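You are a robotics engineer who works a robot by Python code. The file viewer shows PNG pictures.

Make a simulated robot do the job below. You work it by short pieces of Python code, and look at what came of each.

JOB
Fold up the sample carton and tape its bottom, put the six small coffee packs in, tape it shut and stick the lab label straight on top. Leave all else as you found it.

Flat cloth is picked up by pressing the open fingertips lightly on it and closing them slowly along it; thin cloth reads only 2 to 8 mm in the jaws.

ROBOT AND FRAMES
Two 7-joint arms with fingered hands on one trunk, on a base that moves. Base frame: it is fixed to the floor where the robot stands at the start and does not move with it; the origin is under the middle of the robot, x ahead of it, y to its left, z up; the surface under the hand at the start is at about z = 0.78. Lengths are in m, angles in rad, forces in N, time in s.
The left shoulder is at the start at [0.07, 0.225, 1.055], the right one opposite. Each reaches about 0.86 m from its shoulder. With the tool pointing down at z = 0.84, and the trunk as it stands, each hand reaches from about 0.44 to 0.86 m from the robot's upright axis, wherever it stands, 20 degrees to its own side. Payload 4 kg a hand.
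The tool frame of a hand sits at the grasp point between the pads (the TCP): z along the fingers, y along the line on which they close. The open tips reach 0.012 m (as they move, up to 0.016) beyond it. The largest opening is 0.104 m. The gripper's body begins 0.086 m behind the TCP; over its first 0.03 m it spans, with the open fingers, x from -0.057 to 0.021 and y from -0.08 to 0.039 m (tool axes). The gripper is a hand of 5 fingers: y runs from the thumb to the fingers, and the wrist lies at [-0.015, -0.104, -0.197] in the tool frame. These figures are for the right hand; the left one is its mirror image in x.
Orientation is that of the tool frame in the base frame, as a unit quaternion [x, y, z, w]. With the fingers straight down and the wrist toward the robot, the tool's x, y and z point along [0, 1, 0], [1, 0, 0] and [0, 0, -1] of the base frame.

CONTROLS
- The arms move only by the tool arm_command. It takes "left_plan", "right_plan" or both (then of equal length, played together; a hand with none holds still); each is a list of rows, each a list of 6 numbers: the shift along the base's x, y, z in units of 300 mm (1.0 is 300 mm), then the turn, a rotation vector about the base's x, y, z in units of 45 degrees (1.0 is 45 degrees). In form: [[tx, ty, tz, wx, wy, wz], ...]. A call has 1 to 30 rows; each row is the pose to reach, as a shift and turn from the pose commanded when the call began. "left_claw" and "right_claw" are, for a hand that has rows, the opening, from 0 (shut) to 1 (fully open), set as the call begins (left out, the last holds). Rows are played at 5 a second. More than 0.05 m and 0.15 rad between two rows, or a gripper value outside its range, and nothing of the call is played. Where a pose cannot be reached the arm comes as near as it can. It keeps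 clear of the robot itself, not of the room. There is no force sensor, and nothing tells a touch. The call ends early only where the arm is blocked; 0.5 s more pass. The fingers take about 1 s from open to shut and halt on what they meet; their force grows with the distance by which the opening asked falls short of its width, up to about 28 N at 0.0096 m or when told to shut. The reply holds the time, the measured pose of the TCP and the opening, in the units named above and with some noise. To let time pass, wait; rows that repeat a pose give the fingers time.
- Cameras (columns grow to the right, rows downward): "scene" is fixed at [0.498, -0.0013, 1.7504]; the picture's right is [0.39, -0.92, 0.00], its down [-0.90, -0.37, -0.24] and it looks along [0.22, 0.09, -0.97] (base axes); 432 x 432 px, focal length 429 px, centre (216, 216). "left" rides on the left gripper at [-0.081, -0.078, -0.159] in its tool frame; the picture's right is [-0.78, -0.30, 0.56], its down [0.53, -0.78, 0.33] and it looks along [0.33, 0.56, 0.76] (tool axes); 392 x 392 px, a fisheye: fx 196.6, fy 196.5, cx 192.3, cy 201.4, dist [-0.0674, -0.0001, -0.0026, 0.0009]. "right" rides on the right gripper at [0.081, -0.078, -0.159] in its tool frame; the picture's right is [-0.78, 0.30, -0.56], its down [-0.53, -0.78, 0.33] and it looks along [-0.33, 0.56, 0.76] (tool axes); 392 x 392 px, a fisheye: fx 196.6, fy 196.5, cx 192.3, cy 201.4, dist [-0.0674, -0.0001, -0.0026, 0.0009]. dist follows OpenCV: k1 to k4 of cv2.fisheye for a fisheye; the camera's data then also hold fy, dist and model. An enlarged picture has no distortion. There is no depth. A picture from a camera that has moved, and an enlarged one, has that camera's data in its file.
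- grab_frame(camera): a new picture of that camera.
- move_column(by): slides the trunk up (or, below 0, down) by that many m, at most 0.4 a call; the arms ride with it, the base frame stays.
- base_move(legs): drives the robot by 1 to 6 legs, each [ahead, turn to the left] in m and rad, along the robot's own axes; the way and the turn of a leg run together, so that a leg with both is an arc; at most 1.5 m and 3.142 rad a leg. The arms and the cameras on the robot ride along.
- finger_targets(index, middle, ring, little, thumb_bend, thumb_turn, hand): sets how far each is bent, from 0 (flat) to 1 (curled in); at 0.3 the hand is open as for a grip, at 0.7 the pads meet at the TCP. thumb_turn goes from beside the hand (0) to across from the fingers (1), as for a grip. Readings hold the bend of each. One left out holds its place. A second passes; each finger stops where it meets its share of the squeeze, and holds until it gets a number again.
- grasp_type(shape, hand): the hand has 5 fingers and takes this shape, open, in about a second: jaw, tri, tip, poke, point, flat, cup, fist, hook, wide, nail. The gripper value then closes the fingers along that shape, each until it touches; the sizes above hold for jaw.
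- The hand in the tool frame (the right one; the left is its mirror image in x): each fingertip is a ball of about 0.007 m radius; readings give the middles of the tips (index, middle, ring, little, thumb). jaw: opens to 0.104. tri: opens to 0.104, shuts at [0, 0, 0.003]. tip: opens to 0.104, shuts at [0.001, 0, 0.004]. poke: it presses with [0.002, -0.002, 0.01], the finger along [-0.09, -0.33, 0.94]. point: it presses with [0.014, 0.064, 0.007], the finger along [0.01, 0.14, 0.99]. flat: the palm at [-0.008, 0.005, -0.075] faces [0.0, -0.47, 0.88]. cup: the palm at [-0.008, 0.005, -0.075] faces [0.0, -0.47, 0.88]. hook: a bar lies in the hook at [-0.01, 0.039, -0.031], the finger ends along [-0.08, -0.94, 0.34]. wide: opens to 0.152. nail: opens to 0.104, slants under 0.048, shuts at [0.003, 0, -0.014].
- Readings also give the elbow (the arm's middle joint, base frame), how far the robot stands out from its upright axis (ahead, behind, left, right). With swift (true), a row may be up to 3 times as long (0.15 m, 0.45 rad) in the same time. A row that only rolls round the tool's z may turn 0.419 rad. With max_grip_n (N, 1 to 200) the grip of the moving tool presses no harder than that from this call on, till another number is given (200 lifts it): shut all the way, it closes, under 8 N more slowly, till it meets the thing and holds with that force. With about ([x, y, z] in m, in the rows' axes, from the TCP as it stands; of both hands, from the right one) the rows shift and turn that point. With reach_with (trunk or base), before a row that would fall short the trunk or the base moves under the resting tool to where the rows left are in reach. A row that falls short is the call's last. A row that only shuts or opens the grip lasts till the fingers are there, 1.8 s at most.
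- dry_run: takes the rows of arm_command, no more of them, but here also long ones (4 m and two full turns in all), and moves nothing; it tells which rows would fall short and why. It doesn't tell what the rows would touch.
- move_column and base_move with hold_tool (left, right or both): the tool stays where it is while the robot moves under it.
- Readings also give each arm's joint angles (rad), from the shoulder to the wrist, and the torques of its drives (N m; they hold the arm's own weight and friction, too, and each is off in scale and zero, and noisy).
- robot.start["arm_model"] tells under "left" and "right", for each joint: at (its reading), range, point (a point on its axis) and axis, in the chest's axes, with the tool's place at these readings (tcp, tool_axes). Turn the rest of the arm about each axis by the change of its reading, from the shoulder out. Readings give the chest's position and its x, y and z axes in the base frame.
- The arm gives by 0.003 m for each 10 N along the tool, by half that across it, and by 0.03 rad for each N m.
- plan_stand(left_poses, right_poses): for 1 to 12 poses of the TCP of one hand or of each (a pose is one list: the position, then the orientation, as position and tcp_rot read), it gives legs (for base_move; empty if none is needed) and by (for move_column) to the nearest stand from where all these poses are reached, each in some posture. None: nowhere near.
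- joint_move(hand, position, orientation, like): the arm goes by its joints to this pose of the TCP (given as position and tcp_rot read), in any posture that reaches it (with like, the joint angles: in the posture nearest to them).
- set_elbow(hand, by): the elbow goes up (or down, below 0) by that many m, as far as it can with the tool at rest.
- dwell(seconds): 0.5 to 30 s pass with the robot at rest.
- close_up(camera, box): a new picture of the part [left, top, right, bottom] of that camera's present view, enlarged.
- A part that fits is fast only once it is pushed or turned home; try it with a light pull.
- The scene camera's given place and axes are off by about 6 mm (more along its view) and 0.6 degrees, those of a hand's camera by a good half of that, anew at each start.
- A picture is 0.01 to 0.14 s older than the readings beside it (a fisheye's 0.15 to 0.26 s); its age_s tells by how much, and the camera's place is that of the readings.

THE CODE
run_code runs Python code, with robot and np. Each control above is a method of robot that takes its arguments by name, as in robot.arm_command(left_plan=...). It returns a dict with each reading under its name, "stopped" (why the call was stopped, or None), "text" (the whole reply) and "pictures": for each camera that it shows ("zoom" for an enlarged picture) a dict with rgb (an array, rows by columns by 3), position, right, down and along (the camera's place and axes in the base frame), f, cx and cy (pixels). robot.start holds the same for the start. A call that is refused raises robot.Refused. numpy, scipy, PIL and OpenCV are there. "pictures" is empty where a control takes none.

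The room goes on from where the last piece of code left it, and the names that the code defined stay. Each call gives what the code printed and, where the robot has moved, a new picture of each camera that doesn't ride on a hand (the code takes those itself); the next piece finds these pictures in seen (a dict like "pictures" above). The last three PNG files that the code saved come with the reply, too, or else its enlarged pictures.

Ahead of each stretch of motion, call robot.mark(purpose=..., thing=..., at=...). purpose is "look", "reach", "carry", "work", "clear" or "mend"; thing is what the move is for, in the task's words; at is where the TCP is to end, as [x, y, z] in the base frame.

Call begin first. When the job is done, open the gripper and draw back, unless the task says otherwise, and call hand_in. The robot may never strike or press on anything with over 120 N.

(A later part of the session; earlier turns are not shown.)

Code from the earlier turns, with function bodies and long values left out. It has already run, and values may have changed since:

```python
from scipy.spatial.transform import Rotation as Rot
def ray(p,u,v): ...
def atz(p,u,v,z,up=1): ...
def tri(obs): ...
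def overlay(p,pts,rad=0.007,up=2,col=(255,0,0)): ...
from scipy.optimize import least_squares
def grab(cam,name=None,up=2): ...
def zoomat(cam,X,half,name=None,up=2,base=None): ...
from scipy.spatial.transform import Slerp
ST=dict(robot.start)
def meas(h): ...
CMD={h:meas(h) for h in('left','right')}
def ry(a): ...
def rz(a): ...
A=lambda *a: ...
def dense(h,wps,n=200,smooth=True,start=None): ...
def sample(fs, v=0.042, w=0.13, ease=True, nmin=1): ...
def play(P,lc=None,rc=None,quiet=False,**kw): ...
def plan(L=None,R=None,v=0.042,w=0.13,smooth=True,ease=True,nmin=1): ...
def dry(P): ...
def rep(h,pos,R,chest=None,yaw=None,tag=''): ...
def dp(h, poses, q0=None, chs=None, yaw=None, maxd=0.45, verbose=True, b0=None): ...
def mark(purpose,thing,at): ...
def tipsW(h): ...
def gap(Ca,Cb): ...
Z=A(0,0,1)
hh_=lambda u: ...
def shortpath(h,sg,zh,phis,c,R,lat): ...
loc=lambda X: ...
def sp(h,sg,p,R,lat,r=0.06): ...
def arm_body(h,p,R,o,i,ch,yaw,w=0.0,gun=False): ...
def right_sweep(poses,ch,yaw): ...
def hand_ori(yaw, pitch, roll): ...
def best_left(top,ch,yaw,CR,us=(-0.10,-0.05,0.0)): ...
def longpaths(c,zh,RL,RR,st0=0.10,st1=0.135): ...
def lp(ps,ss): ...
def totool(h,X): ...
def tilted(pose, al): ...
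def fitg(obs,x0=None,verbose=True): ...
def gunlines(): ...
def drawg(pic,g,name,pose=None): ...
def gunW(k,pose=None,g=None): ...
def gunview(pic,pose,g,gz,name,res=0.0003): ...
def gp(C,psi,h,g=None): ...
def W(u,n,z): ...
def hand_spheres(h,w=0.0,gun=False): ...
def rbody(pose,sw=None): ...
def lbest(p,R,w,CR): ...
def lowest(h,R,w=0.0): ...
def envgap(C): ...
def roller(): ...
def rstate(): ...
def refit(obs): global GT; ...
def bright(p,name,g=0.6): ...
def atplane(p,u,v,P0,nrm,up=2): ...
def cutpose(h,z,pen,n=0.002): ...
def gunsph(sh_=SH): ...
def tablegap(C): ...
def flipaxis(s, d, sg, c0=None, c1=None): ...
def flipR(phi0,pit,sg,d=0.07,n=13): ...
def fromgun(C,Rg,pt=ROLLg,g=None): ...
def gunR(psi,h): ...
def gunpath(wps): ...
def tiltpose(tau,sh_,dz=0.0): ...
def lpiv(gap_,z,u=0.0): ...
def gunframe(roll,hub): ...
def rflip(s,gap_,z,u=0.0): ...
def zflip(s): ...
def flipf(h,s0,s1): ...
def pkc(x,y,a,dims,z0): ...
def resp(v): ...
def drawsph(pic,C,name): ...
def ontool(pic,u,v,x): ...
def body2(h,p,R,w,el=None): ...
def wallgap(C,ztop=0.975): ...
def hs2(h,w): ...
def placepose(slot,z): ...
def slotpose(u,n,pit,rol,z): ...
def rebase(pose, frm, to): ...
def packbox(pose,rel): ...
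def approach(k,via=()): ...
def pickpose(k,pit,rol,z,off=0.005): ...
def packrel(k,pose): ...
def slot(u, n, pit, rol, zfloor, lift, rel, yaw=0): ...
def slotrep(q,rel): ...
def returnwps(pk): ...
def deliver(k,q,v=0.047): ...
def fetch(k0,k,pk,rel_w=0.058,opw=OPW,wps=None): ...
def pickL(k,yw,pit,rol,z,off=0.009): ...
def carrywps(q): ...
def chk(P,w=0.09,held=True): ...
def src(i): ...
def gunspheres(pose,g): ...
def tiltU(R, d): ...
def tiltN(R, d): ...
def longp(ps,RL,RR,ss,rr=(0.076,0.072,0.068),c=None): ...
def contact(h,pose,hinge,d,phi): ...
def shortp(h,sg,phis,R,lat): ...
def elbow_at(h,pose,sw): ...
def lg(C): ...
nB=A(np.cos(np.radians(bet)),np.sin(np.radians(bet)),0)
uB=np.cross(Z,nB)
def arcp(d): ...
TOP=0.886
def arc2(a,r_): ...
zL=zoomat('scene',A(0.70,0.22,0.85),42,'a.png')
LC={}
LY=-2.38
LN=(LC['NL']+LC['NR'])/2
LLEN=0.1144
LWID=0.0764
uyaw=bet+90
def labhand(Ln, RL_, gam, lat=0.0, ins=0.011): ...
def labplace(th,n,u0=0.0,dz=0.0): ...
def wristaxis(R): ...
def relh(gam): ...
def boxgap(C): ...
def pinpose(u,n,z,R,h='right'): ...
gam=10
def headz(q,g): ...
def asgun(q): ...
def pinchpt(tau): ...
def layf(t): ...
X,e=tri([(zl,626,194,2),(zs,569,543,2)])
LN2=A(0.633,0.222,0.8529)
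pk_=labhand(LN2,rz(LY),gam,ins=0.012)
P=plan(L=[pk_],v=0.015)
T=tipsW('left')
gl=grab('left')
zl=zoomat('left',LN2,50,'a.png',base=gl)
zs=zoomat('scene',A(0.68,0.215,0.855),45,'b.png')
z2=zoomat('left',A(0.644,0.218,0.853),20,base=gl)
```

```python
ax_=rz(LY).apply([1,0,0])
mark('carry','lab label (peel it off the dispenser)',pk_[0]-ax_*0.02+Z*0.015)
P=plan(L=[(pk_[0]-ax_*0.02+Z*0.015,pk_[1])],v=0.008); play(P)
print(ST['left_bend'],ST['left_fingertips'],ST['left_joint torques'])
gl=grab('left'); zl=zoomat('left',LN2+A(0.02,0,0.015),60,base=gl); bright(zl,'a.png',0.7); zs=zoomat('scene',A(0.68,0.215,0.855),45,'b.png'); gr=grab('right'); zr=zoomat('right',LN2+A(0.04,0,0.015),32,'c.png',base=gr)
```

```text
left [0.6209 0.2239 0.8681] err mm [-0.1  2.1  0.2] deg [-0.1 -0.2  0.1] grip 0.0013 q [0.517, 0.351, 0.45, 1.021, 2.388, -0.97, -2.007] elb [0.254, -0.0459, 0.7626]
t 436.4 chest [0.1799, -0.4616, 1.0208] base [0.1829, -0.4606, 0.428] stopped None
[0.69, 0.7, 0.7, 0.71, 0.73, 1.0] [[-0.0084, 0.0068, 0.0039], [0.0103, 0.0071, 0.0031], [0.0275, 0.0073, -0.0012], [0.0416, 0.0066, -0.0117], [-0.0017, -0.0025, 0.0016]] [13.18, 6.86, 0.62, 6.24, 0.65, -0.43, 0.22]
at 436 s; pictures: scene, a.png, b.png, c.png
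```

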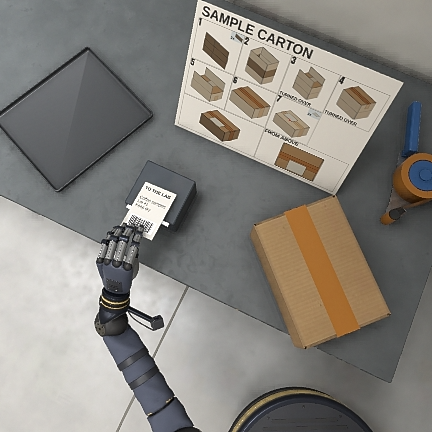

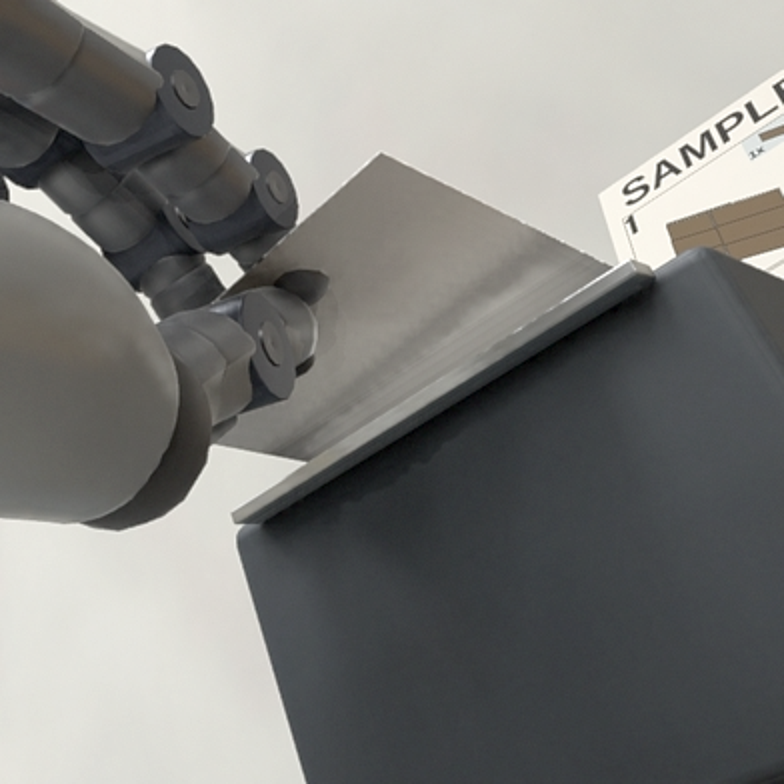

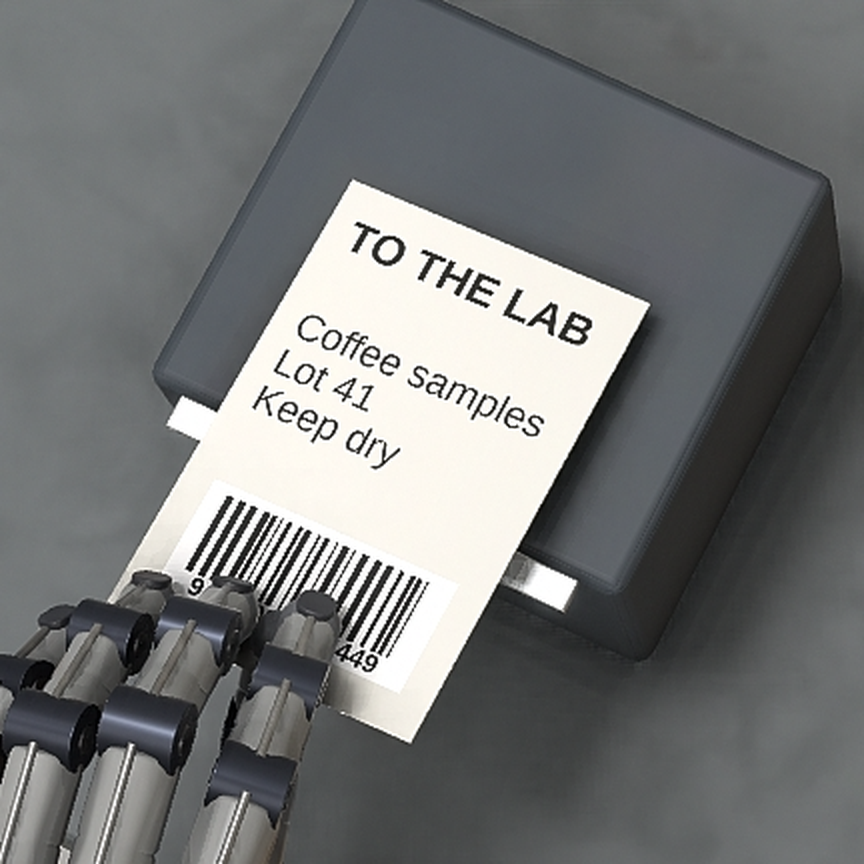

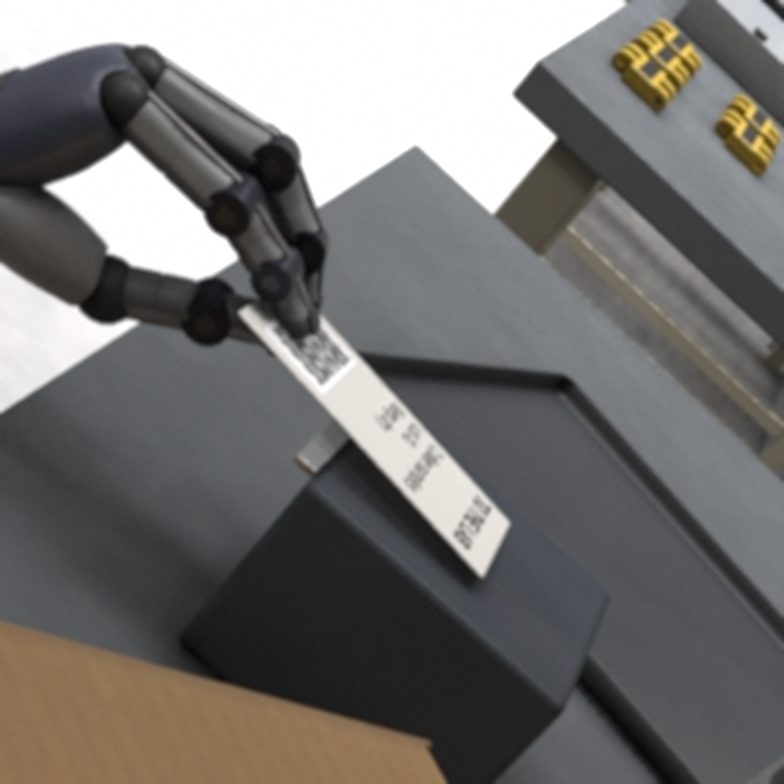

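```python
Rh=rz(uyaw)*ry(6)*relh(gam); HOV=(W(-0.048,-0.045,0.968),Rh); p0,R0=CMD['left']; sl=Slerp([0,1],Rot.concatenate([R0,Rh]))
P=plan(L=[(p0+A(-0.012,0,0.04),R0),(A(0.60,0.14,0.955),sl(0.15)),(A(0.60,0.0,0.975),sl(0.55)),HOV],v=0.04,w=0.12); r=dry(P)
b,o_=dp('left',P['left'],q0=ST['left_joint angles'])
CRn=body2('right',*meas('right'),0.0,el=ST['right_elbow'])
print([(boxgap(body2('left',*q,0))[0],round(tablegap(body2('left',*q,0)),3),round(float(gap(body2('left',*q,0),CRn)),3)) for q in P['left']])
if 'every row' in r['text']:
    mark('carry','lab label',HOV[0]); play(P)
    print(ST['left_bend'],ST['left_fingertips'])
    gl=grab('left'); zl=zoomat('left',HOV[0]+uB*0.04-Z*0.02,60,base=gl); bright(zl,'a.png',0.7); zs=zoomat('scene',HOV[0]+uB*0.04-Z*0.02,55,'b.png'); gr=grab('right'); zr=zoomat('right',HOV[0]+uB*0.04-Z*0.02,60,'c.png',base=gr)
```

```text
13 rows: every row is in reach
left fingertips at the last pose, as now bent (base frame): [[0.635, -0.156, 0.974], [0.62, -0.147, 0.974], [0.604, -0.14, 0.975], [0.586, -0.14, 0.975], [0.627, -0.155, 0.965]]
left margin 0.3
   0 4 [ 0.5   0.36  0.46  1.11  2.35 -0.92 -1.93]
   2 12 [ 0.35  0.37  0.37  1.51  2.35 -0.59 -1.83]
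   4 12 [ 0.21  0.27  0.27  1.86  2.11 -0.26 -1.71]
   6 20 [ 0.12  0.32 -0.02  2.11  2.01  0.24 -1.78]
   8 16 [ 0.14  0.22 -0.32  2.22  1.84  0.61 -1.98]
   10 16 [ 0.27  0.12 -0.67  2.13  1.61  1.   -2.08]
   12 16 [ 0.34  0.02 -0.81  2.01  1.5   1.18 -2.13]
[(0.2313, 0.062, 0.519), (0.2315, 0.096, 0.499), (0.2089, 0.11, 0.461), (0.1767, 0.114, 0.422), (0.1348, 0.113, 0.376), (0.0923, 0.112, 0.331), (0.0504, 0.11, 0.287), (0.0139, 0.106, 0.247), (0.0179, 0.102, 0.209), (0.0249, 0.1, 0.173), (0.0236, 0.092, 0.142), (0.0334, 0.082, 0.125), (0.0381, 0.077, 0.119)]
left [ 0.6272 -0.1559  0.9664] err mm [ 0.5 -0.3 -1.6] deg [-0.  -0.1  0.4] grip 0.0016 q [0.375, 0.059, -0.843, 2.011, 1.518, 1.241, -2.121] elb [0.2695, -0.1685, 0.7164]
t 439.5 chest [0.1799, -0.4618, 1.0206] base [0.1829, -0.4606, 0.428] stopped None
[0.7, 0.7, 0.71, 0.71, 0.73, 1.0] [[-0.0062, 0.0074, 0.0043], [0.0103, 0.0071, 0.0031], [0.0266, 0.0054, -0.0005], [0.0416, 0.0066, -0.0117], [-0.0017, -0.0025, 0.0016]]
at 439 s; pictures: scene, a.png, b.png, c.png
```

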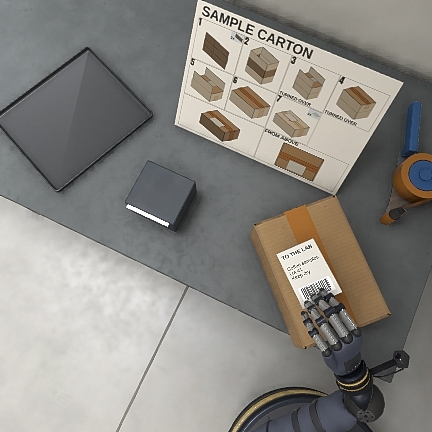

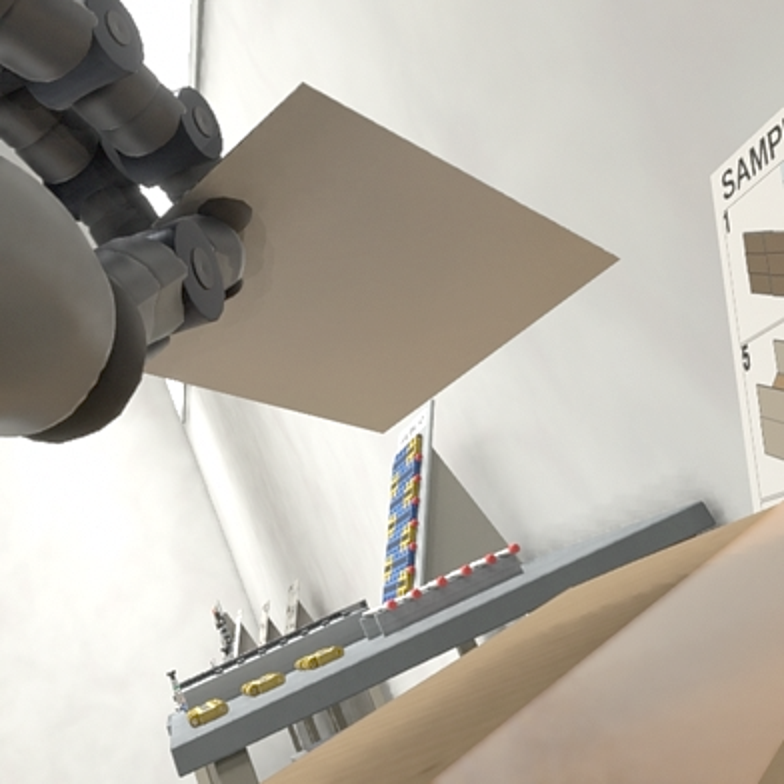

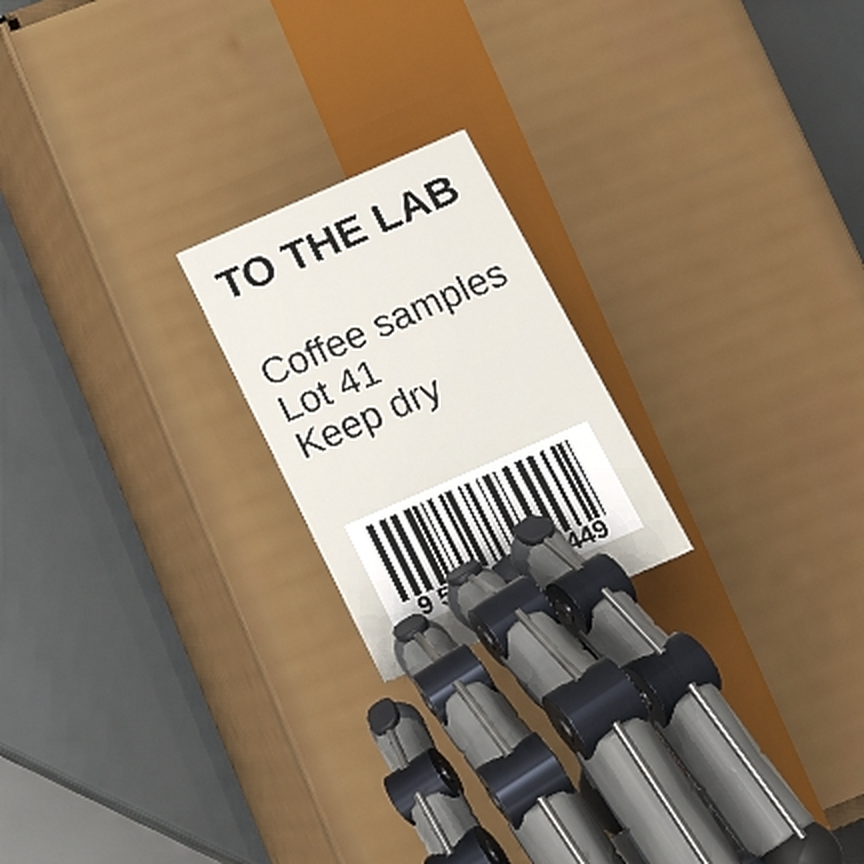

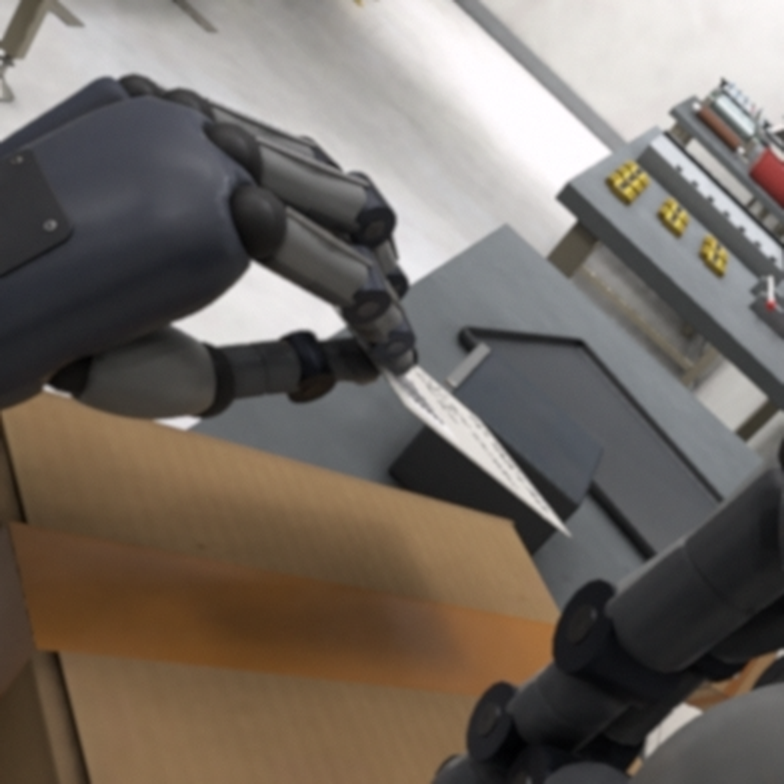

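```python
LM={'NL':A(0,LWID/2,0),'NR':A(0,-LWID/2,0),'FL':A(LLEN,LWID/2,0),'FR':A(LLEN,-LWID/2,0)}
def fitlab(obs,x0):
    def res(x):
        R=Rot.from_rotvec(x[3:]); r=[]
        for pic,u,v,k in obs:
            o,d=ray(pic,(u+.5)/2-.5,(v+.5)/2-.5); w=x[:3]+R.apply(LM[k])-o; r+=list((w-d*(w@d))/0.001)
        return np.array(r)
    s=least_squares(res,np.r_[x0[0],x0[1].as_rotvec()],loss='soft_l1',x_scale=[.01]*3+[.1]*3); r=res(s.x); R=Rot.from_rotvec(s.x[3:])
    e=(rz(-uyaw)*R).as_euler('ZYX',degrees=True)
    print('label near mid',loc(s.x[:3]),'yaw,pitch,roll',e.round(1),'res',[round(float(np.linalg.norm(r[3*i:3*i+3])),1) for i in range(len(obs))])
    print({k:loc(s.x[:3]+R.apply(v)).tolist() for k,v in LM.items()})
    return s.x[:3],R
LP=fitlab([(zl,303,82,'NR'),(zl,620,259,'FR'),(zl,384,433,'FL'),(zs,176,255,'FL'),(zs,465,129,'FR'),(zs,694,548,'NR'),(zs,384,683,'NL')],(HOV[0],rz(uyaw)*ry(15)))
pm,Rm=meas('left'); LT=(Rm.inv().apply(LP[0]-pm),Rm.inv()*LP[1]); print('in tool',LT[0],(relh(gam)*LT[1]).as_euler('ZYX',degrees=True))
print('far-left corner',loc(atz(zs,5,18,0.884,2)),'tape edges',loc(atz(zs,272,0,0.8865,2)),loc(atz(zs,464,0,0.8865,2)),loc(atz(zs,826,820,0.8865,2)))
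overlay(zr,[LP[0]+LP[1].apply(v) for v in LM.values()],0.002).save('c.png')
```

```text
label near mid [-0.055 -0.044  0.97 ] yaw,pitch,roll [ 0.4 15.7 -6.9] res [0.8, 0.3, 0.5, 0.4, 0.3, 0.4, 0.4]
{'NL': [-0.057, -0.082, 0.965], 'NR': [-0.054, -0.006, 0.974], 'FL': [0.053, -0.083, 0.934], 'FR': [0.056, -0.007, 0.943]}
in tool [ 0.0014  0.0025 -0.0075] [ 0.0794  9.7652 -6.8002]
far-left corner [ 0.132 -0.092  0.884] tape edges [ 0.112 -0.025  0.886] [0.094 0.022 0.886] [-0.128  0.022  0.886]
at 439 s; pictures: c.png
```

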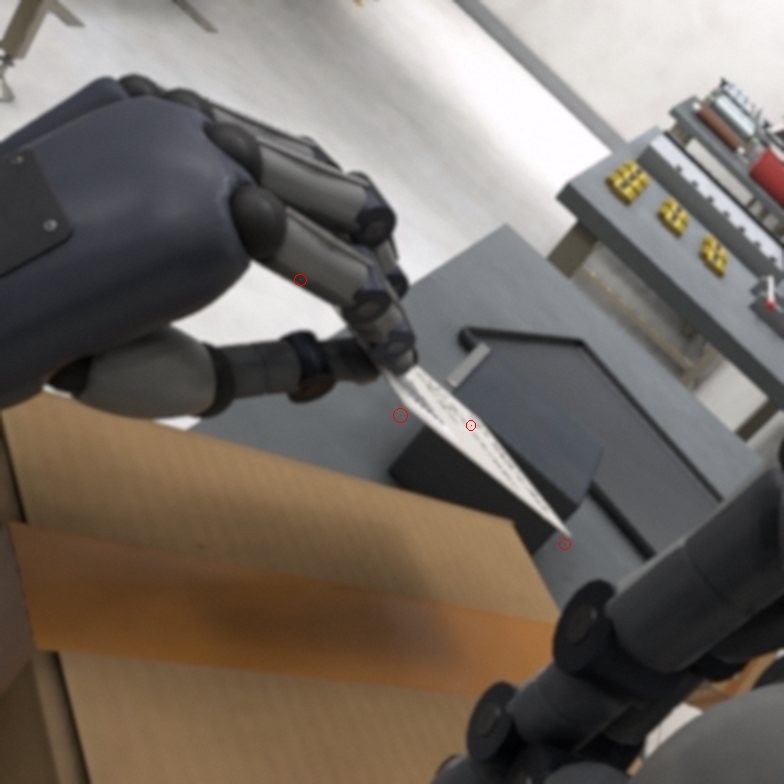

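```python
NL0=-0.046
def handfor(Ln,RL_): R=RL_*LT[1].inv(); return Ln-R.apply(LT[0]),R
for th in(22,23,24,25):
    q=handfor(*labplace(th,NL0,dz=-0.001)); print(th,loc(q[0]),boxgap(body2('left',*q,0.0)),boxgap(body2('left',*q,0.012)),(rz(-uyaw)*q[1]*relh(gam).inv()).as_euler('ZYX',degrees=True).round(1))
TH=23.5; PLC=handfor(*labplace(TH,NL0,dz=-0.001))
def pinat(s,n,R,th,pen):
    # the right hand's lowest tip on the label, s from its far edge
    low,c_=lowest('right',R,0.0); r_=c_[2]-low; t=np.radians(th)
    c=W(LLEN/2,n,TOP)+(-uB*np.cos(t)+Z*np.sin(t))*s+(uB*np.sin(t)+Z*np.cos(t))*r_-Z*pen
    return c-c_,R
for py,pp in((102,25),(105,15),(110,10),(120,15)):
    R=hand_ori(py,pp,0); q=pinat(0.013,NL0,R,TH,0.0); C=body2('right',*q,0.0)
    print(py,pp,lowest('right',R,0.0),round(float(gap(C,body2('left',*PLC,0.03))),3)); rep('right',*q)
print(ST['right_fingertips'])
```

```text
22 [-0.042 -0.046  0.924] (0.0029, 58) (0.0002, 58) [-1.3 12.3  6.4]
23 [-0.041 -0.046  0.926] (0.0056, 58) (0.0029, 58) [-1.3 13.3  6.4]
24 [-0.041 -0.046  0.927] (0.0083, 58) (0.0056, 58) [-1.3 14.3  6.4]
25 [-0.04  -0.046  0.929] (0.0109, 58) (0.0083, 58) [-1.3 15.3  6.4]
102 25 (np.float64(-0.015770943406258196), array([ 0.0011, -0.0054, -0.0048])) 0.041
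 r D0.56  | q6- sw -4..148(132) best 88 m0.62 [ 1.6  0.2 -1.5  1.1  2.2 -0.7 -0.7] | q6+ sw -4..148(156) best 92 m0.62 [ 1.6  0.2 -1.6  1.1 -0.8  0.7  2.4]
105 15 (np.float64(-0.014743584968295781), array([ 0.0016, -0.006 , -0.0037])) 0.045
 r D0.59  | q6- sw 0..148(128) best 92 m0.51 [ 1.7  0.1 -1.6  1.   2.2 -0.9 -0.7] | q6+ sw 0..148(152) best 92 m0.51 [ 1.7  0.1 -1.6  1.  -0.9  0.9  2.4]
110 10 (np.float64(-0.014185152749692929), array([ 0.0022, -0.0062, -0.0032])) 0.048
 r D0.61  | q6- sw 4..119(120) best 92 m0.42 [ 1.7  0.  -1.6  0.8  2.2 -1.  -0.8] | q6+ sw 4..148(148) best 92 m0.42 [ 1.7  0.  -1.6  0.8 -0.9  1.   2.3]
120 15 (np.float64(-0.014743584968295781), array([ 0.0031, -0.0054, -0.0037])) 0.054
 r D0.62  | q6- sw 0..148(120) best 92 m0.36 [ 1.7 -0.  -1.6  0.6  2.4 -1.2 -1.2] | q6+ sw 0..148(152) best 92 m0.36 [ 1.7 -0.  -1.6  0.6 -0.7  1.2  2. ]
[[0.0068, -0.0013, 0.0035], [-0.0086, 0.005, 0.0039], [-0.0279, 0.0044, -0.0003], [-0.043, 0.005, -0.0118], [0.0003, 0.0065, -0.002]]
at 439 s; pictures: none, as the robot has not moved
```

```python
RPIN=hand_ori(102,22,0); TIPR=np.array(ST['right_fingertips'])[0]
def pinat(s,n,th,pen,far=None):
    t=np.radians(th); far=W(LLEN/2,n,TOP) if far is None else far
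    c=far+(-uB*np.cos(t)+Z*np.sin(t))*s+(uB*np.sin(t)+Z*np.cos(t))*0.007-Z*pen
    return c-RPIN.apply(TIPR),RPIN
PH=pinat(0.013,NL0,TH,-0.02)
fL=dense('left',[(PLC[0]+Z*0.008,PLC[1]),PLC]); fR=dense('right',[(A(0.715,-0.19,0.975),RPIN),PH])
P=sample({'left':fL,'right':fR},0.035,0.05); r=dry(P)
b,o_=dp('right',P['right'],q0=ST['right_joint angles']); dp('left',P['left'],q0=ST['left_joint angles'])
for sw in(0,15,30):
    out=[]
    for a,b in list(zip(P['left'],P['right']))[::2]+[(PLC,pinat(0.013,NL0,TH,0.002))]:
        CR_=body2('right',*b,0,el=elbow_at('right',b,sw)); CL_=body2('left',*a,0.0,el=ST['left_elbow']); out.append((round(float(gap(CL_,CR_)),3),boxgap(CR_[-16:])[0],round(tablegap(CR_),3)))
    print(sw,out)
```

```text
10 rows: every row is in reach
left fingertips at the last pose, as now bent (base frame): [[0.639, -0.15, 0.931], [0.626, -0.141, 0.933], [0.611, -0.133, 0.936], [0.593, -0.132, 0.94], [0.631, -0.15, 0.923]]
right fingertips at the last pose, as now bent (base frame): [[0.696, -0.087, 0.917], [0.71, -0.078, 0.919], [0.729, -0.076, 0.922], [0.745, -0.077, 0.934], [0.701, -0.08, 0.925]]
right margin 0.47
   0 40 [ 1.12  0.58 -0.47  1.69  1.69 -1.43 -0.41]
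   1 40 [ 1.16  0.51 -0.52  1.62  1.64 -1.42 -0.42]
   3 44 [ 1.24  0.4  -0.66  1.48  1.6  -1.34 -0.45]
   4 48 [ 1.29  0.35 -0.76  1.4   1.61 -1.27 -0.47]
   6 48 [ 1.31  0.21 -0.81  1.24  1.55 -1.21 -0.52]
   7 48 [ 1.31  0.14 -0.83  1.17  1.53 -1.17 -0.55]
   9 48 [ 1.3   0.07 -0.86  1.08  1.5  -1.12 -0.59]
left margin 0.45
   0 40 [ 0.62  0.23 -1.08  2.02  1.72  1.54 -2.13]
   1 40 [ 0.62  0.23 -1.08  2.03  1.74  1.53 -2.14]
   3 40 [ 0.61  0.25 -1.07  2.04  1.78  1.52 -2.17]
   4 40 [ 0.6   0.25 -1.07  2.05  1.8   1.52 -2.18]
   6 40 [ 0.59  0.27 -1.07  2.06  1.83  1.51 -2.2 ]
   7 40 [ 0.58  0.27 -1.07  2.06  1.85  1.51 -2.2 ]
   9 40 [ 0.57  0.28 -1.08  2.05  1.84  1.51 -2.18]
0 [(0.123, 0.1832, 0.13), (0.094, 0.1419, 0.105), (0.062, 0.1064, 0.09), (0.037, 0.0773, 0.082), (0.02, 0.054, 0.076), (0.01, 0.0384, 0.064)]
15 [(0.123, 0.2248, 0.188), (0.094, 0.1779, 0.153), (0.065, 0.135, 0.126), (0.051, 0.097, 0.108), (0.05, 0.0666, 0.095), (0.039, 0.0487, 0.084)]
30 [(0.123, 0.2509, 0.203), (0.094, 0.2029, 0.193), (0.065, 0.1576, 0.161), (0.051, 0.1159, 0.136), (0.056, 0.0807, 0.117), (0.048, 0.0615, 0.103)]
at 439 s; pictures: scene
```

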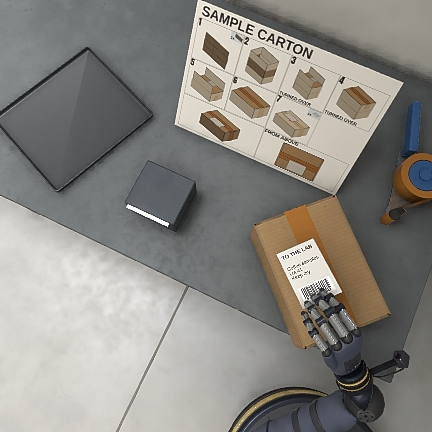

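```python
mark('carry','lab label (set its far edge on the carton)',PLC[0]); play(P)
print(ST['left_bend'],ST['left_fingertips'],[loc(x).tolist() for x in tipsW('right')])
Xc=W(0,NL0,0.905)
gl=grab('left'); zl=zoomat('left',Xc,55,base=gl); bright(zl,'a.png',0.7); zs=zoomat('scene',Xc,55,'b.png'); gr=grab('right'); zr=zoomat('right',Xc,60,'c.png',base=gr)
```

```text
left [ 0.6316 -0.1497  0.9249] err mm [ 0.5  0.2 -1.5] deg [-0. -0. -0.] grip 0.0016 q [0.358, 0.143, -0.867, 2.054, 1.698, 1.255, -2.231] elb [0.25, -0.144, 0.7191]
right [ 0.7035 -0.0871  0.9201] err mm [ 1.2  0.2 -1.2] deg [ 0.2 -0.1  0. ] grip 0.0002 q [1.229, -0.014, -0.665, 1.068, 1.332, -1.234, -0.62] elb [0.618, -0.4927, 0.925]
t 441.9 chest [0.1799, -0.4615, 1.0205] base [0.183, -0.4606, 0.428] stopped None
[0.7, 0.7, 0.71, 0.71, 0.73, 1.0] [[-0.0062, 0.0074, 0.0043], [0.0103, 0.0071, 0.0031], [0.0266, 0.0054, -0.0005], [0.0416, 0.0066, -0.0117], [-0.0017, -0.0025, 0.0016]] [[0.049, -0.045, 0.916], [0.065, -0.042, 0.918], [0.081, -0.03, 0.922], [0.092, -0.019, 0.933], [0.057, -0.046, 0.924]]
at 442 s; pictures: scene, a.png, b.png, c.png
```

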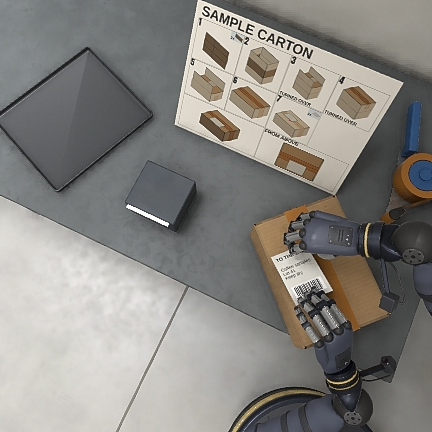

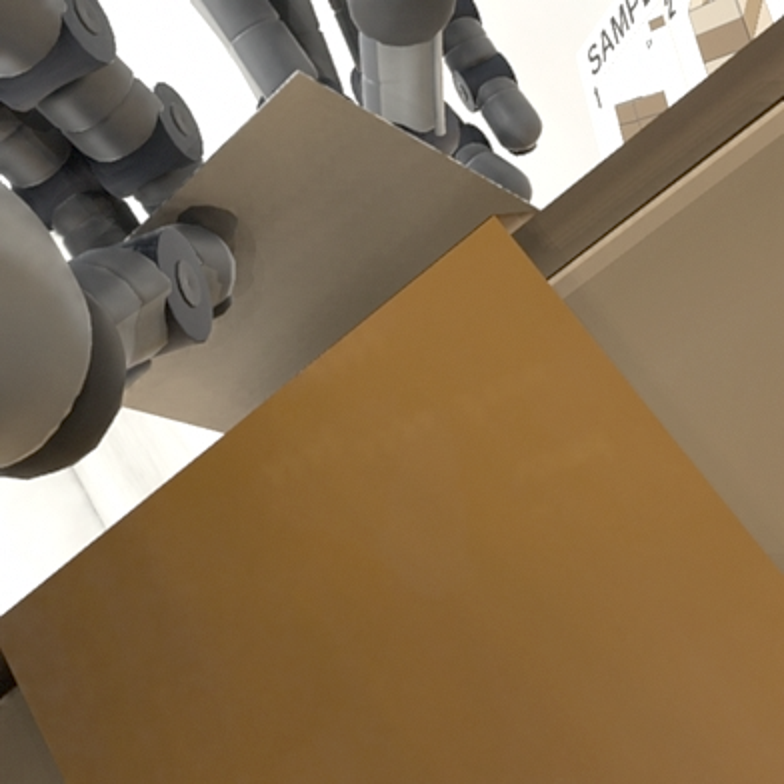

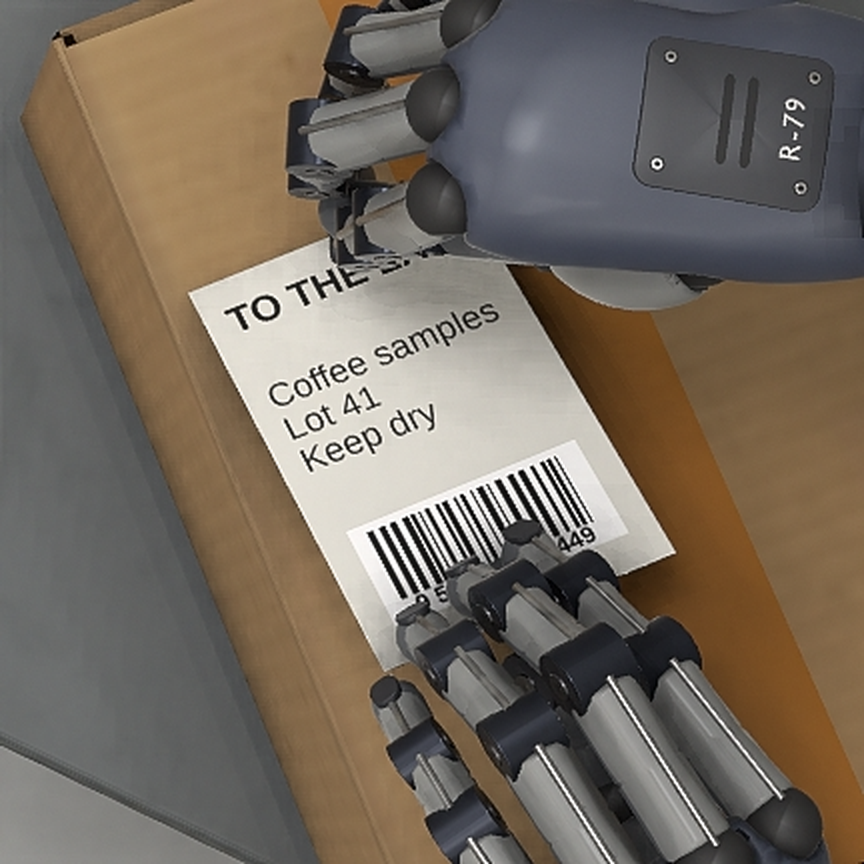

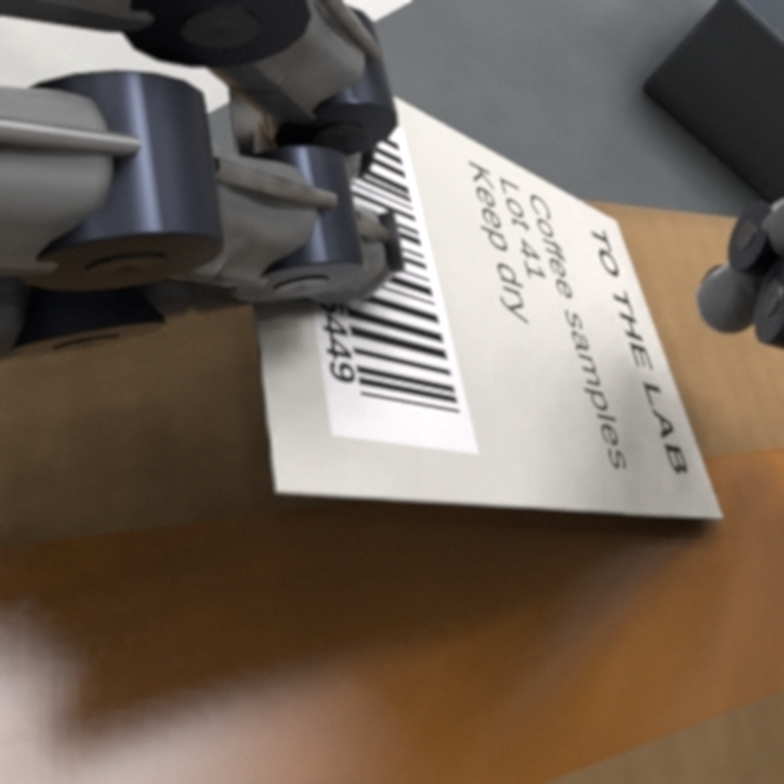

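```python
LP=fitlab([(zs,189,293,'FL'),(zs,676,552,'NR'),(zs,385,672,'NL'),(zl,298,71,'NR'),(zl,541,211,'FR'),(zr,274,492,'NR'),(zr,721,519,'FR'),(zr,616,219,'FL')],labplace(TH,NL0))
print('far edge by right cam',loc(atz(zr,721,519,TOP+0.001,2)),loc(atz(zr,616,219,TOP+0.001,2)),'tape edge',loc(atz(zr,784,449,TOP+0.001,2)),loc(atz(zr,0,548,TOP+0.001,2)))
print('far edge by scene',loc(atz(zs,189,293,TOP+0.001,2)),loc(atz(zs,330,238,TOP+0.001,2)),'corner',loc(atz(zs,52,35,0.884,2)))
```

```text
label near mid [-0.047 -0.048  0.933] yaw,pitch,roll [ 1.1 24.1 -1. ] res [1.5, 0.3, 0.4, 3.2, 22.6, 1.0, 1.3, 0.6]
{'NL': [-0.048, -0.086, 0.932], 'NR': [-0.046, -0.01, 0.934], 'FL': [0.056, -0.088, 0.886], 'FR': [0.058, -0.011, 0.887]}
far edge by right cam [ 0.057 -0.012  0.887] [ 0.054 -0.086  0.887] tape edge [ 0.082 -0.025  0.887] [-0.061 -0.025  0.887]
far edge by scene [ 0.057 -0.087  0.887] [ 0.057 -0.047  0.887] corner [ 0.133 -0.094  0.884]
at 442 s; pictures: none, as the robot has not moved
```

```python
far0=LP[0]+LP[1].apply([LLEN,0,0]); Rc=rz(-1.0); pL,RLc=CMD['left']
pL2=far0+Rc.apply(pL-far0)+nB*0.0035; far1=far0+nB*0.0035; far1[2]=TOP+0.0005
PIN=pinat(0.012,None,TH,0.0025,far=far1); print(loc(far1),loc(PIN[0]))
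P={'left':[(pL2,Rc*RLc)]*4,'right':[(PIN[0]+Z*0.016,RPIN),(PIN[0]+Z*0.009,RPIN),(PIN[0]+Z*0.003,RPIN),PIN]}; r=dry(P)
if 'every row' in r['text']:
    mark('work','lab label (pin its far end)',PIN[0]); play(P)
    print(ST['left_bend'],ST['right_bend'],[loc(x).tolist() for x in tipsW('right')])
    zs=zoomat('scene',Xc,55,'b.png'); gr=grab('right'); zr=zoomat('right',Xc+uB*0.015,62,'c.png',base=gr)
```

```text
[ 0.057 -0.046  0.886] [ 0.055 -0.043  0.899]
4 rows: every row is in reach
left fingertips at the last pose, as now bent (base frame): [[0.64, -0.151, 0.931], [0.628, -0.142, 0.933], [0.612, -0.134, 0.936], [0.594, -0.133, 0.94], [0.633, -0.151, 0.923]]
right fingertips at the last pose, as now bent (base frame): [[0.696, -0.086, 0.895], [0.711, -0.077, 0.896], [0.73, -0.076, 0.9], [0.745, -0.076, 0.911], [0.702, -0.079, 0.903]]
left [ 0.6321 -0.1518  0.9257] err mm [-0.2 -0.6 -0.7] deg [-0.   0.1  0.1] grip 0.0017 q [0.358, 0.148, -0.869, 2.061, 1.71, 1.244, -2.229] elb [0.253, -0.1458, 0.7166]
right [ 0.7038 -0.0845  0.8987] err mm [ 1.   2.1 -0.2] deg [ 0.2 -0.2  0. ] grip 0.0002 q [1.197, 0.0, -0.696, 1.075, 1.344, -1.196, -0.639] elb [0.6165, -0.4962, 0.915]
t 443.8 chest [0.1801, -0.4624, 1.02] base [0.183, -0.4606, 0.428] stopped None
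[0.7, 0.71, 0.7, 0.71, 0.73, 1.0] [0.71, 0.71, 0.72, 0.72, 0.72, 1.0] [[0.051, -0.048, 0.896], [0.07, -0.041, 0.896], [0.081, -0.029, 0.899], [0.092, -0.019, 0.91], [0.061, -0.046, 0.901]]
at 445 s; pictures: scene, b.png, c.png
```

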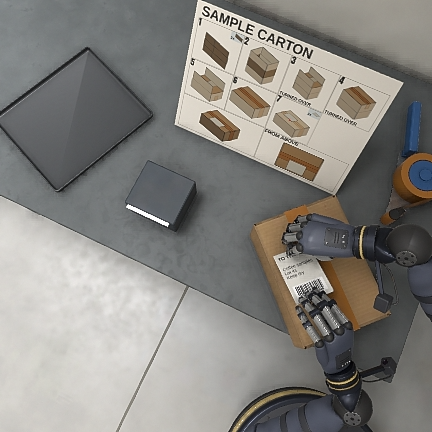

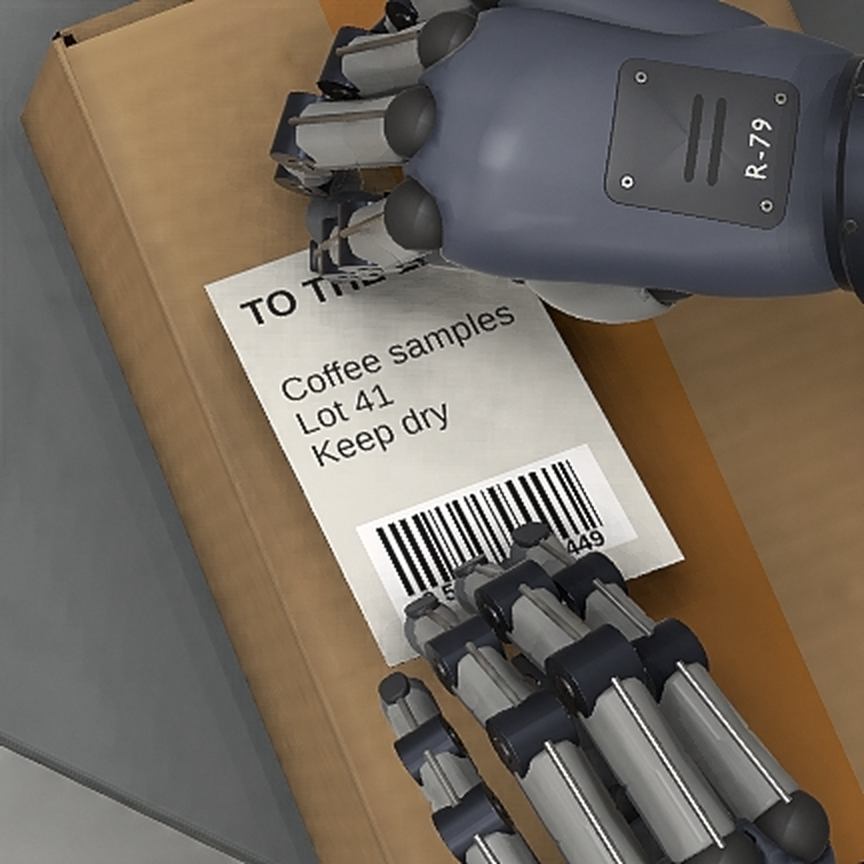

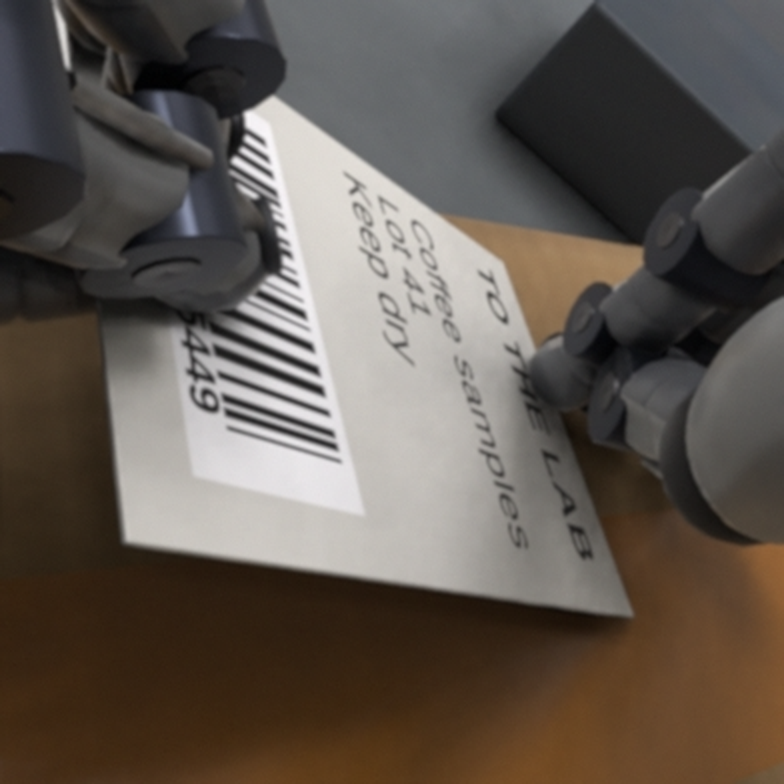

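```python
LP=fitlab([(zs,205,287,'FL'),(zs,684,558,'NR'),(zs,389,667,'NL'),(zr,124,542,'NR'),(zr,633,617,'FR'),(zr,504,262,'FL')],LP)
pL,RLc=CMD['left']; pR=CMD['right'][0]
rowsL=[(pL+Z*0.002,RLc),(pL+Z*0.003,RLc)]+[(pL+Z*0.003-uB*d,RLc) for d in(0.008,0.016,0.025,0.036,0.045)]
rowsR=[(pR-uB*0.001-Z*d,RPIN) for d in(0.002,0.0025,0.003,0.004,0.005,0.006,0.006)]
P={'left':rowsL,'right':rowsR}; r=dry(P); print([boxgap(body2('left',*q,0.016))[0] for q in rowsL])
yawl=(rz(-uyaw)*LP[1]).as_euler('ZYX',degrees=True)[0]
if 'every row' in r['text'] and abs(yawl)<2.5:
    mark('work','lab label (let its near end down)',rowsL[-1][0]); play(P,lc=0.016/0.104)
    print([loc(x).tolist() for x in tipsW('left')],[loc(x).tolist() for x in tipsW('right')])
    zs=zoomat('scene',Xc,55,'b.png'); gr=grab('right'); zr=zoomat('right',W(0,NL0,0.89),68,'c.png',base=gr)
```

```text
label near mid [-0.048 -0.046  0.932] yaw,pitch,roll [-1.2 23.8 -0.9] res [0.7, 0.5, 0.2, 0.2, 0.1, 0.3]
{'NL': [-0.047, -0.084, 0.932], 'NR': [-0.048, -0.008, 0.933], 'FL': [0.057, -0.082, 0.886], 'FR': [0.056, -0.006, 0.887]}
7 rows: every row is in reach
left fingertips at the last pose, as now bent (base frame): [[0.606, -0.182, 0.934], [0.594, -0.172, 0.935], [0.579, -0.164, 0.938], [0.562, -0.164, 0.943], [0.599, -0.181, 0.926]]
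right fingertips at the last pose, as now bent (base frame): [[0.695, -0.086, 0.889], [0.712, -0.078, 0.889], [0.73, -0.08, 0.892], [0.745, -0.079, 0.904], [0.704, -0.082, 0.894]]
[0.0054, 0.0064, 0.0064, 0.0064, 0.0064, 0.0064, 0.0084]
left [ 0.5983 -0.1824  0.9297] err mm [-1.4 -0.2  0.3] deg [0.  0.1 0. ] grip 0.0167 q [0.3, 0.127, -0.953, 2.149, 1.632, 1.3, -2.295] elb [0.2403, -0.1603, 0.7085]
right [ 0.7027 -0.0856  0.8947] err mm [0.6 1.7 1.8] deg [ 0.4 -0.2 -0. ] grip 0.0002 q [1.185, 0.003, -0.698, 1.089, 1.34, -1.189, -0.639] elb [0.6158, -0.4983, 0.9103]
t 448.8 chest [0.1798, -0.4628, 1.0201] base [0.183, -0.4606, 0.428] stopped None
[[-0.079, -0.038, 0.943], [-0.08, -0.054, 0.945], [-0.087, -0.07, 0.948], [-0.098, -0.083, 0.956], [-0.088, -0.047, 0.913]] [[0.05, -0.048, 0.892], [0.067, -0.042, 0.892], [0.081, -0.032, 0.897], [0.092, -0.02, 0.908], [0.059, -0.046, 0.896]]
at 449 s; pictures: scene, b.png, c.png
```

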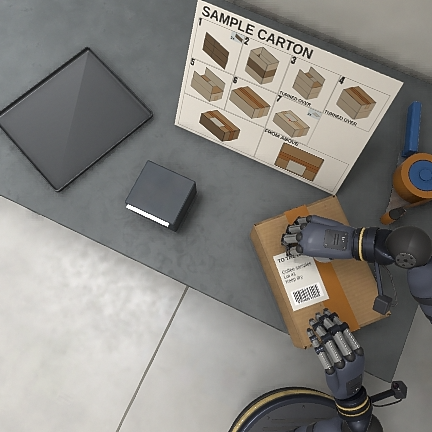

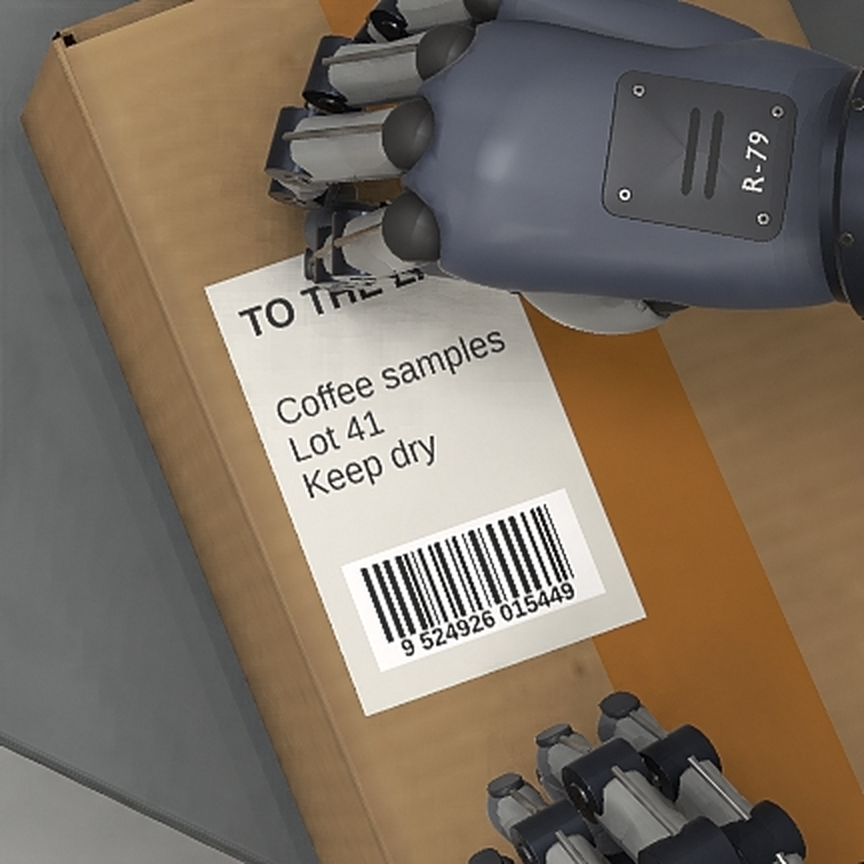

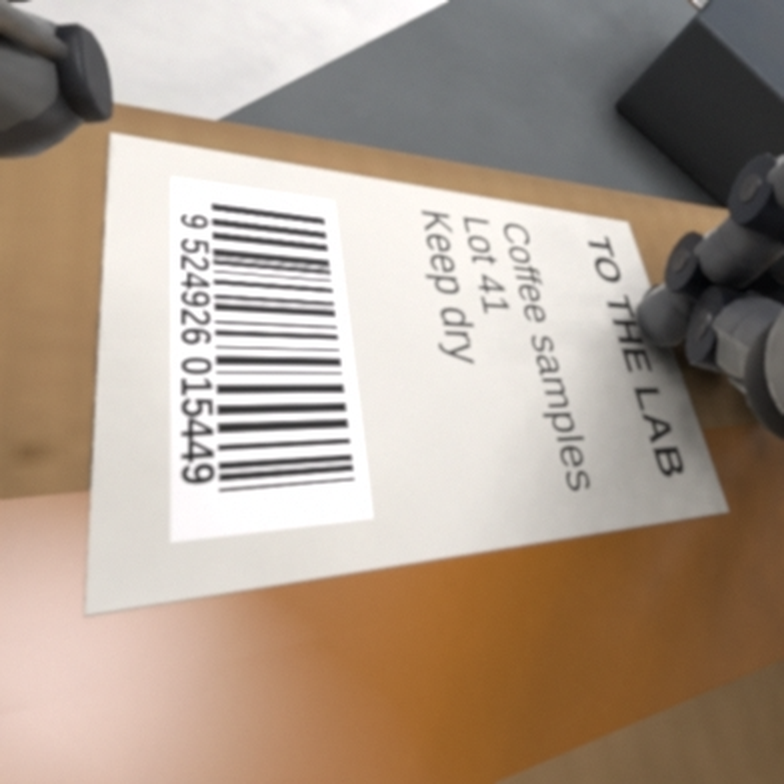

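```python
LP=fitlab([(zs,205,288,'FL'),(zs,647,617,'NR'),(zs,366,716,'NL'),(zr,85,614,'NR'),(zr,729,512,'FR'),(zr,628,221,'FL'),(zr,110,132,'NL')],labplace(0,NL0))
print('by scene only',[loc(atz(zs,u,v,0.887,2)).tolist() for u,v in((205,288),(366,716),(647,617))])
pR=CMD['right'][0]; Tn=tipsW('right'); mid2=(Tn[0]+Tn[1])/2-meas('right')[0]
def lab_at(a,b): c=LP[0]+LP[1].apply([LLEN/2+a,b,0]); return A(c[0]-mid2[0],c[1]-mid2[1],0.8912)
spots=[(0.037,-0.023),(0.037,0.023),(0.0,0.023),(0.0,0.0),(0.0,-0.023),(-0.037,-0.023),(-0.037,0.023)]
rowsR=[]; prev=pR
for s_ in spots:
    q=lab_at(*s_); rowsR+=[(A(prev[0],prev[1],0.905),RPIN),(A(q[0],q[1],0.905),RPIN),(q,RPIN),(q,RPIN)]; prev=q
pL,RLc=CMD['left']; REST_L=(A(0.47,0.02,0.95),rz(22)*ry(10)*relh(0)); sl=Slerp([0,1],Rot.concatenate([RLc,REST_L[1]]))
PL=plan(L=[(pL-uB*0.015+Z*0.035,RLc),(A(0.53,-0.12,0.97),sl(0.45)),REST_L],v=0.035)['left']
rowsL=PL+[PL[-1]]*(len(rowsR)-len(PL)); P={'left':rowsL,'right':rowsR}; r=dry(P)
print([round(float(gap(body2('left',*a,0.06),body2('right',*b,0,el=ST['right_elbow']))),3) for a,b in zip(rowsL,rowsR)][:14]); print([boxgap(body2('left',*a,0.016))[0] for a in PL])
```

```text
label near mid [-0.058 -0.047  0.884] yaw,pitch,roll [-1.7 -0.3  0.4] res [0.5, 0.4, 0.1, 0.4, 0.4, 0.0, 0.1]
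{'NL': [-0.057, -0.085, 0.884], 'NR': [-0.06, -0.009, 0.884], 'FL': [0.057, -0.082, 0.885], 'FR': [0.055, -0.005, 0.884]}
by scene only [[0.056, -0.082, 0.887], [-0.057, -0.086, 0.887], [-0.059, -0.01, 0.887]]
28 rows: left hand would fall short: row 5, 6, 7, 8, 9, 10, 11, 12, 13, 14, 15, 16, 17, 18, 19, 20, 21, 22 (row 5: joint 4 at its end (1 is at the shoulder); short by 0.035 m and 0.07 rad; another posture of the arm reaches the last pose; with reach_with the robot looks for a place from which the rows are in reach)
left fingertips at the last pose, as now bent (base frame): [[0.478, 0.017, 0.963], [0.471, 0.033, 0.963], [0.461, 0.047, 0.964], [0.446, 0.056, 0.969], [0.47, 0.02, 0.933]]
right fingertips at the last pose, as now bent (base frame): [[0.61, -0.133, 0.888], [0.626, -0.125, 0.888], [0.643, -0.123, 0.892], [0.659, -0.123, 0.903], [0.618, -0.128, 0.893]]
[0.038, 0.067, 0.103, 0.125, 0.141, 0.126, 0.147, 0.168, 0.179, 0.176, 0.179, 0.179, 0.176, 0.198]
[0.0282, 0.0497, 0.0508, 0.0589, 0.08, 0.1068, 0.1324, 0.1579, 0.1765, 0.1847]
at 449 s; pictures: scene
```

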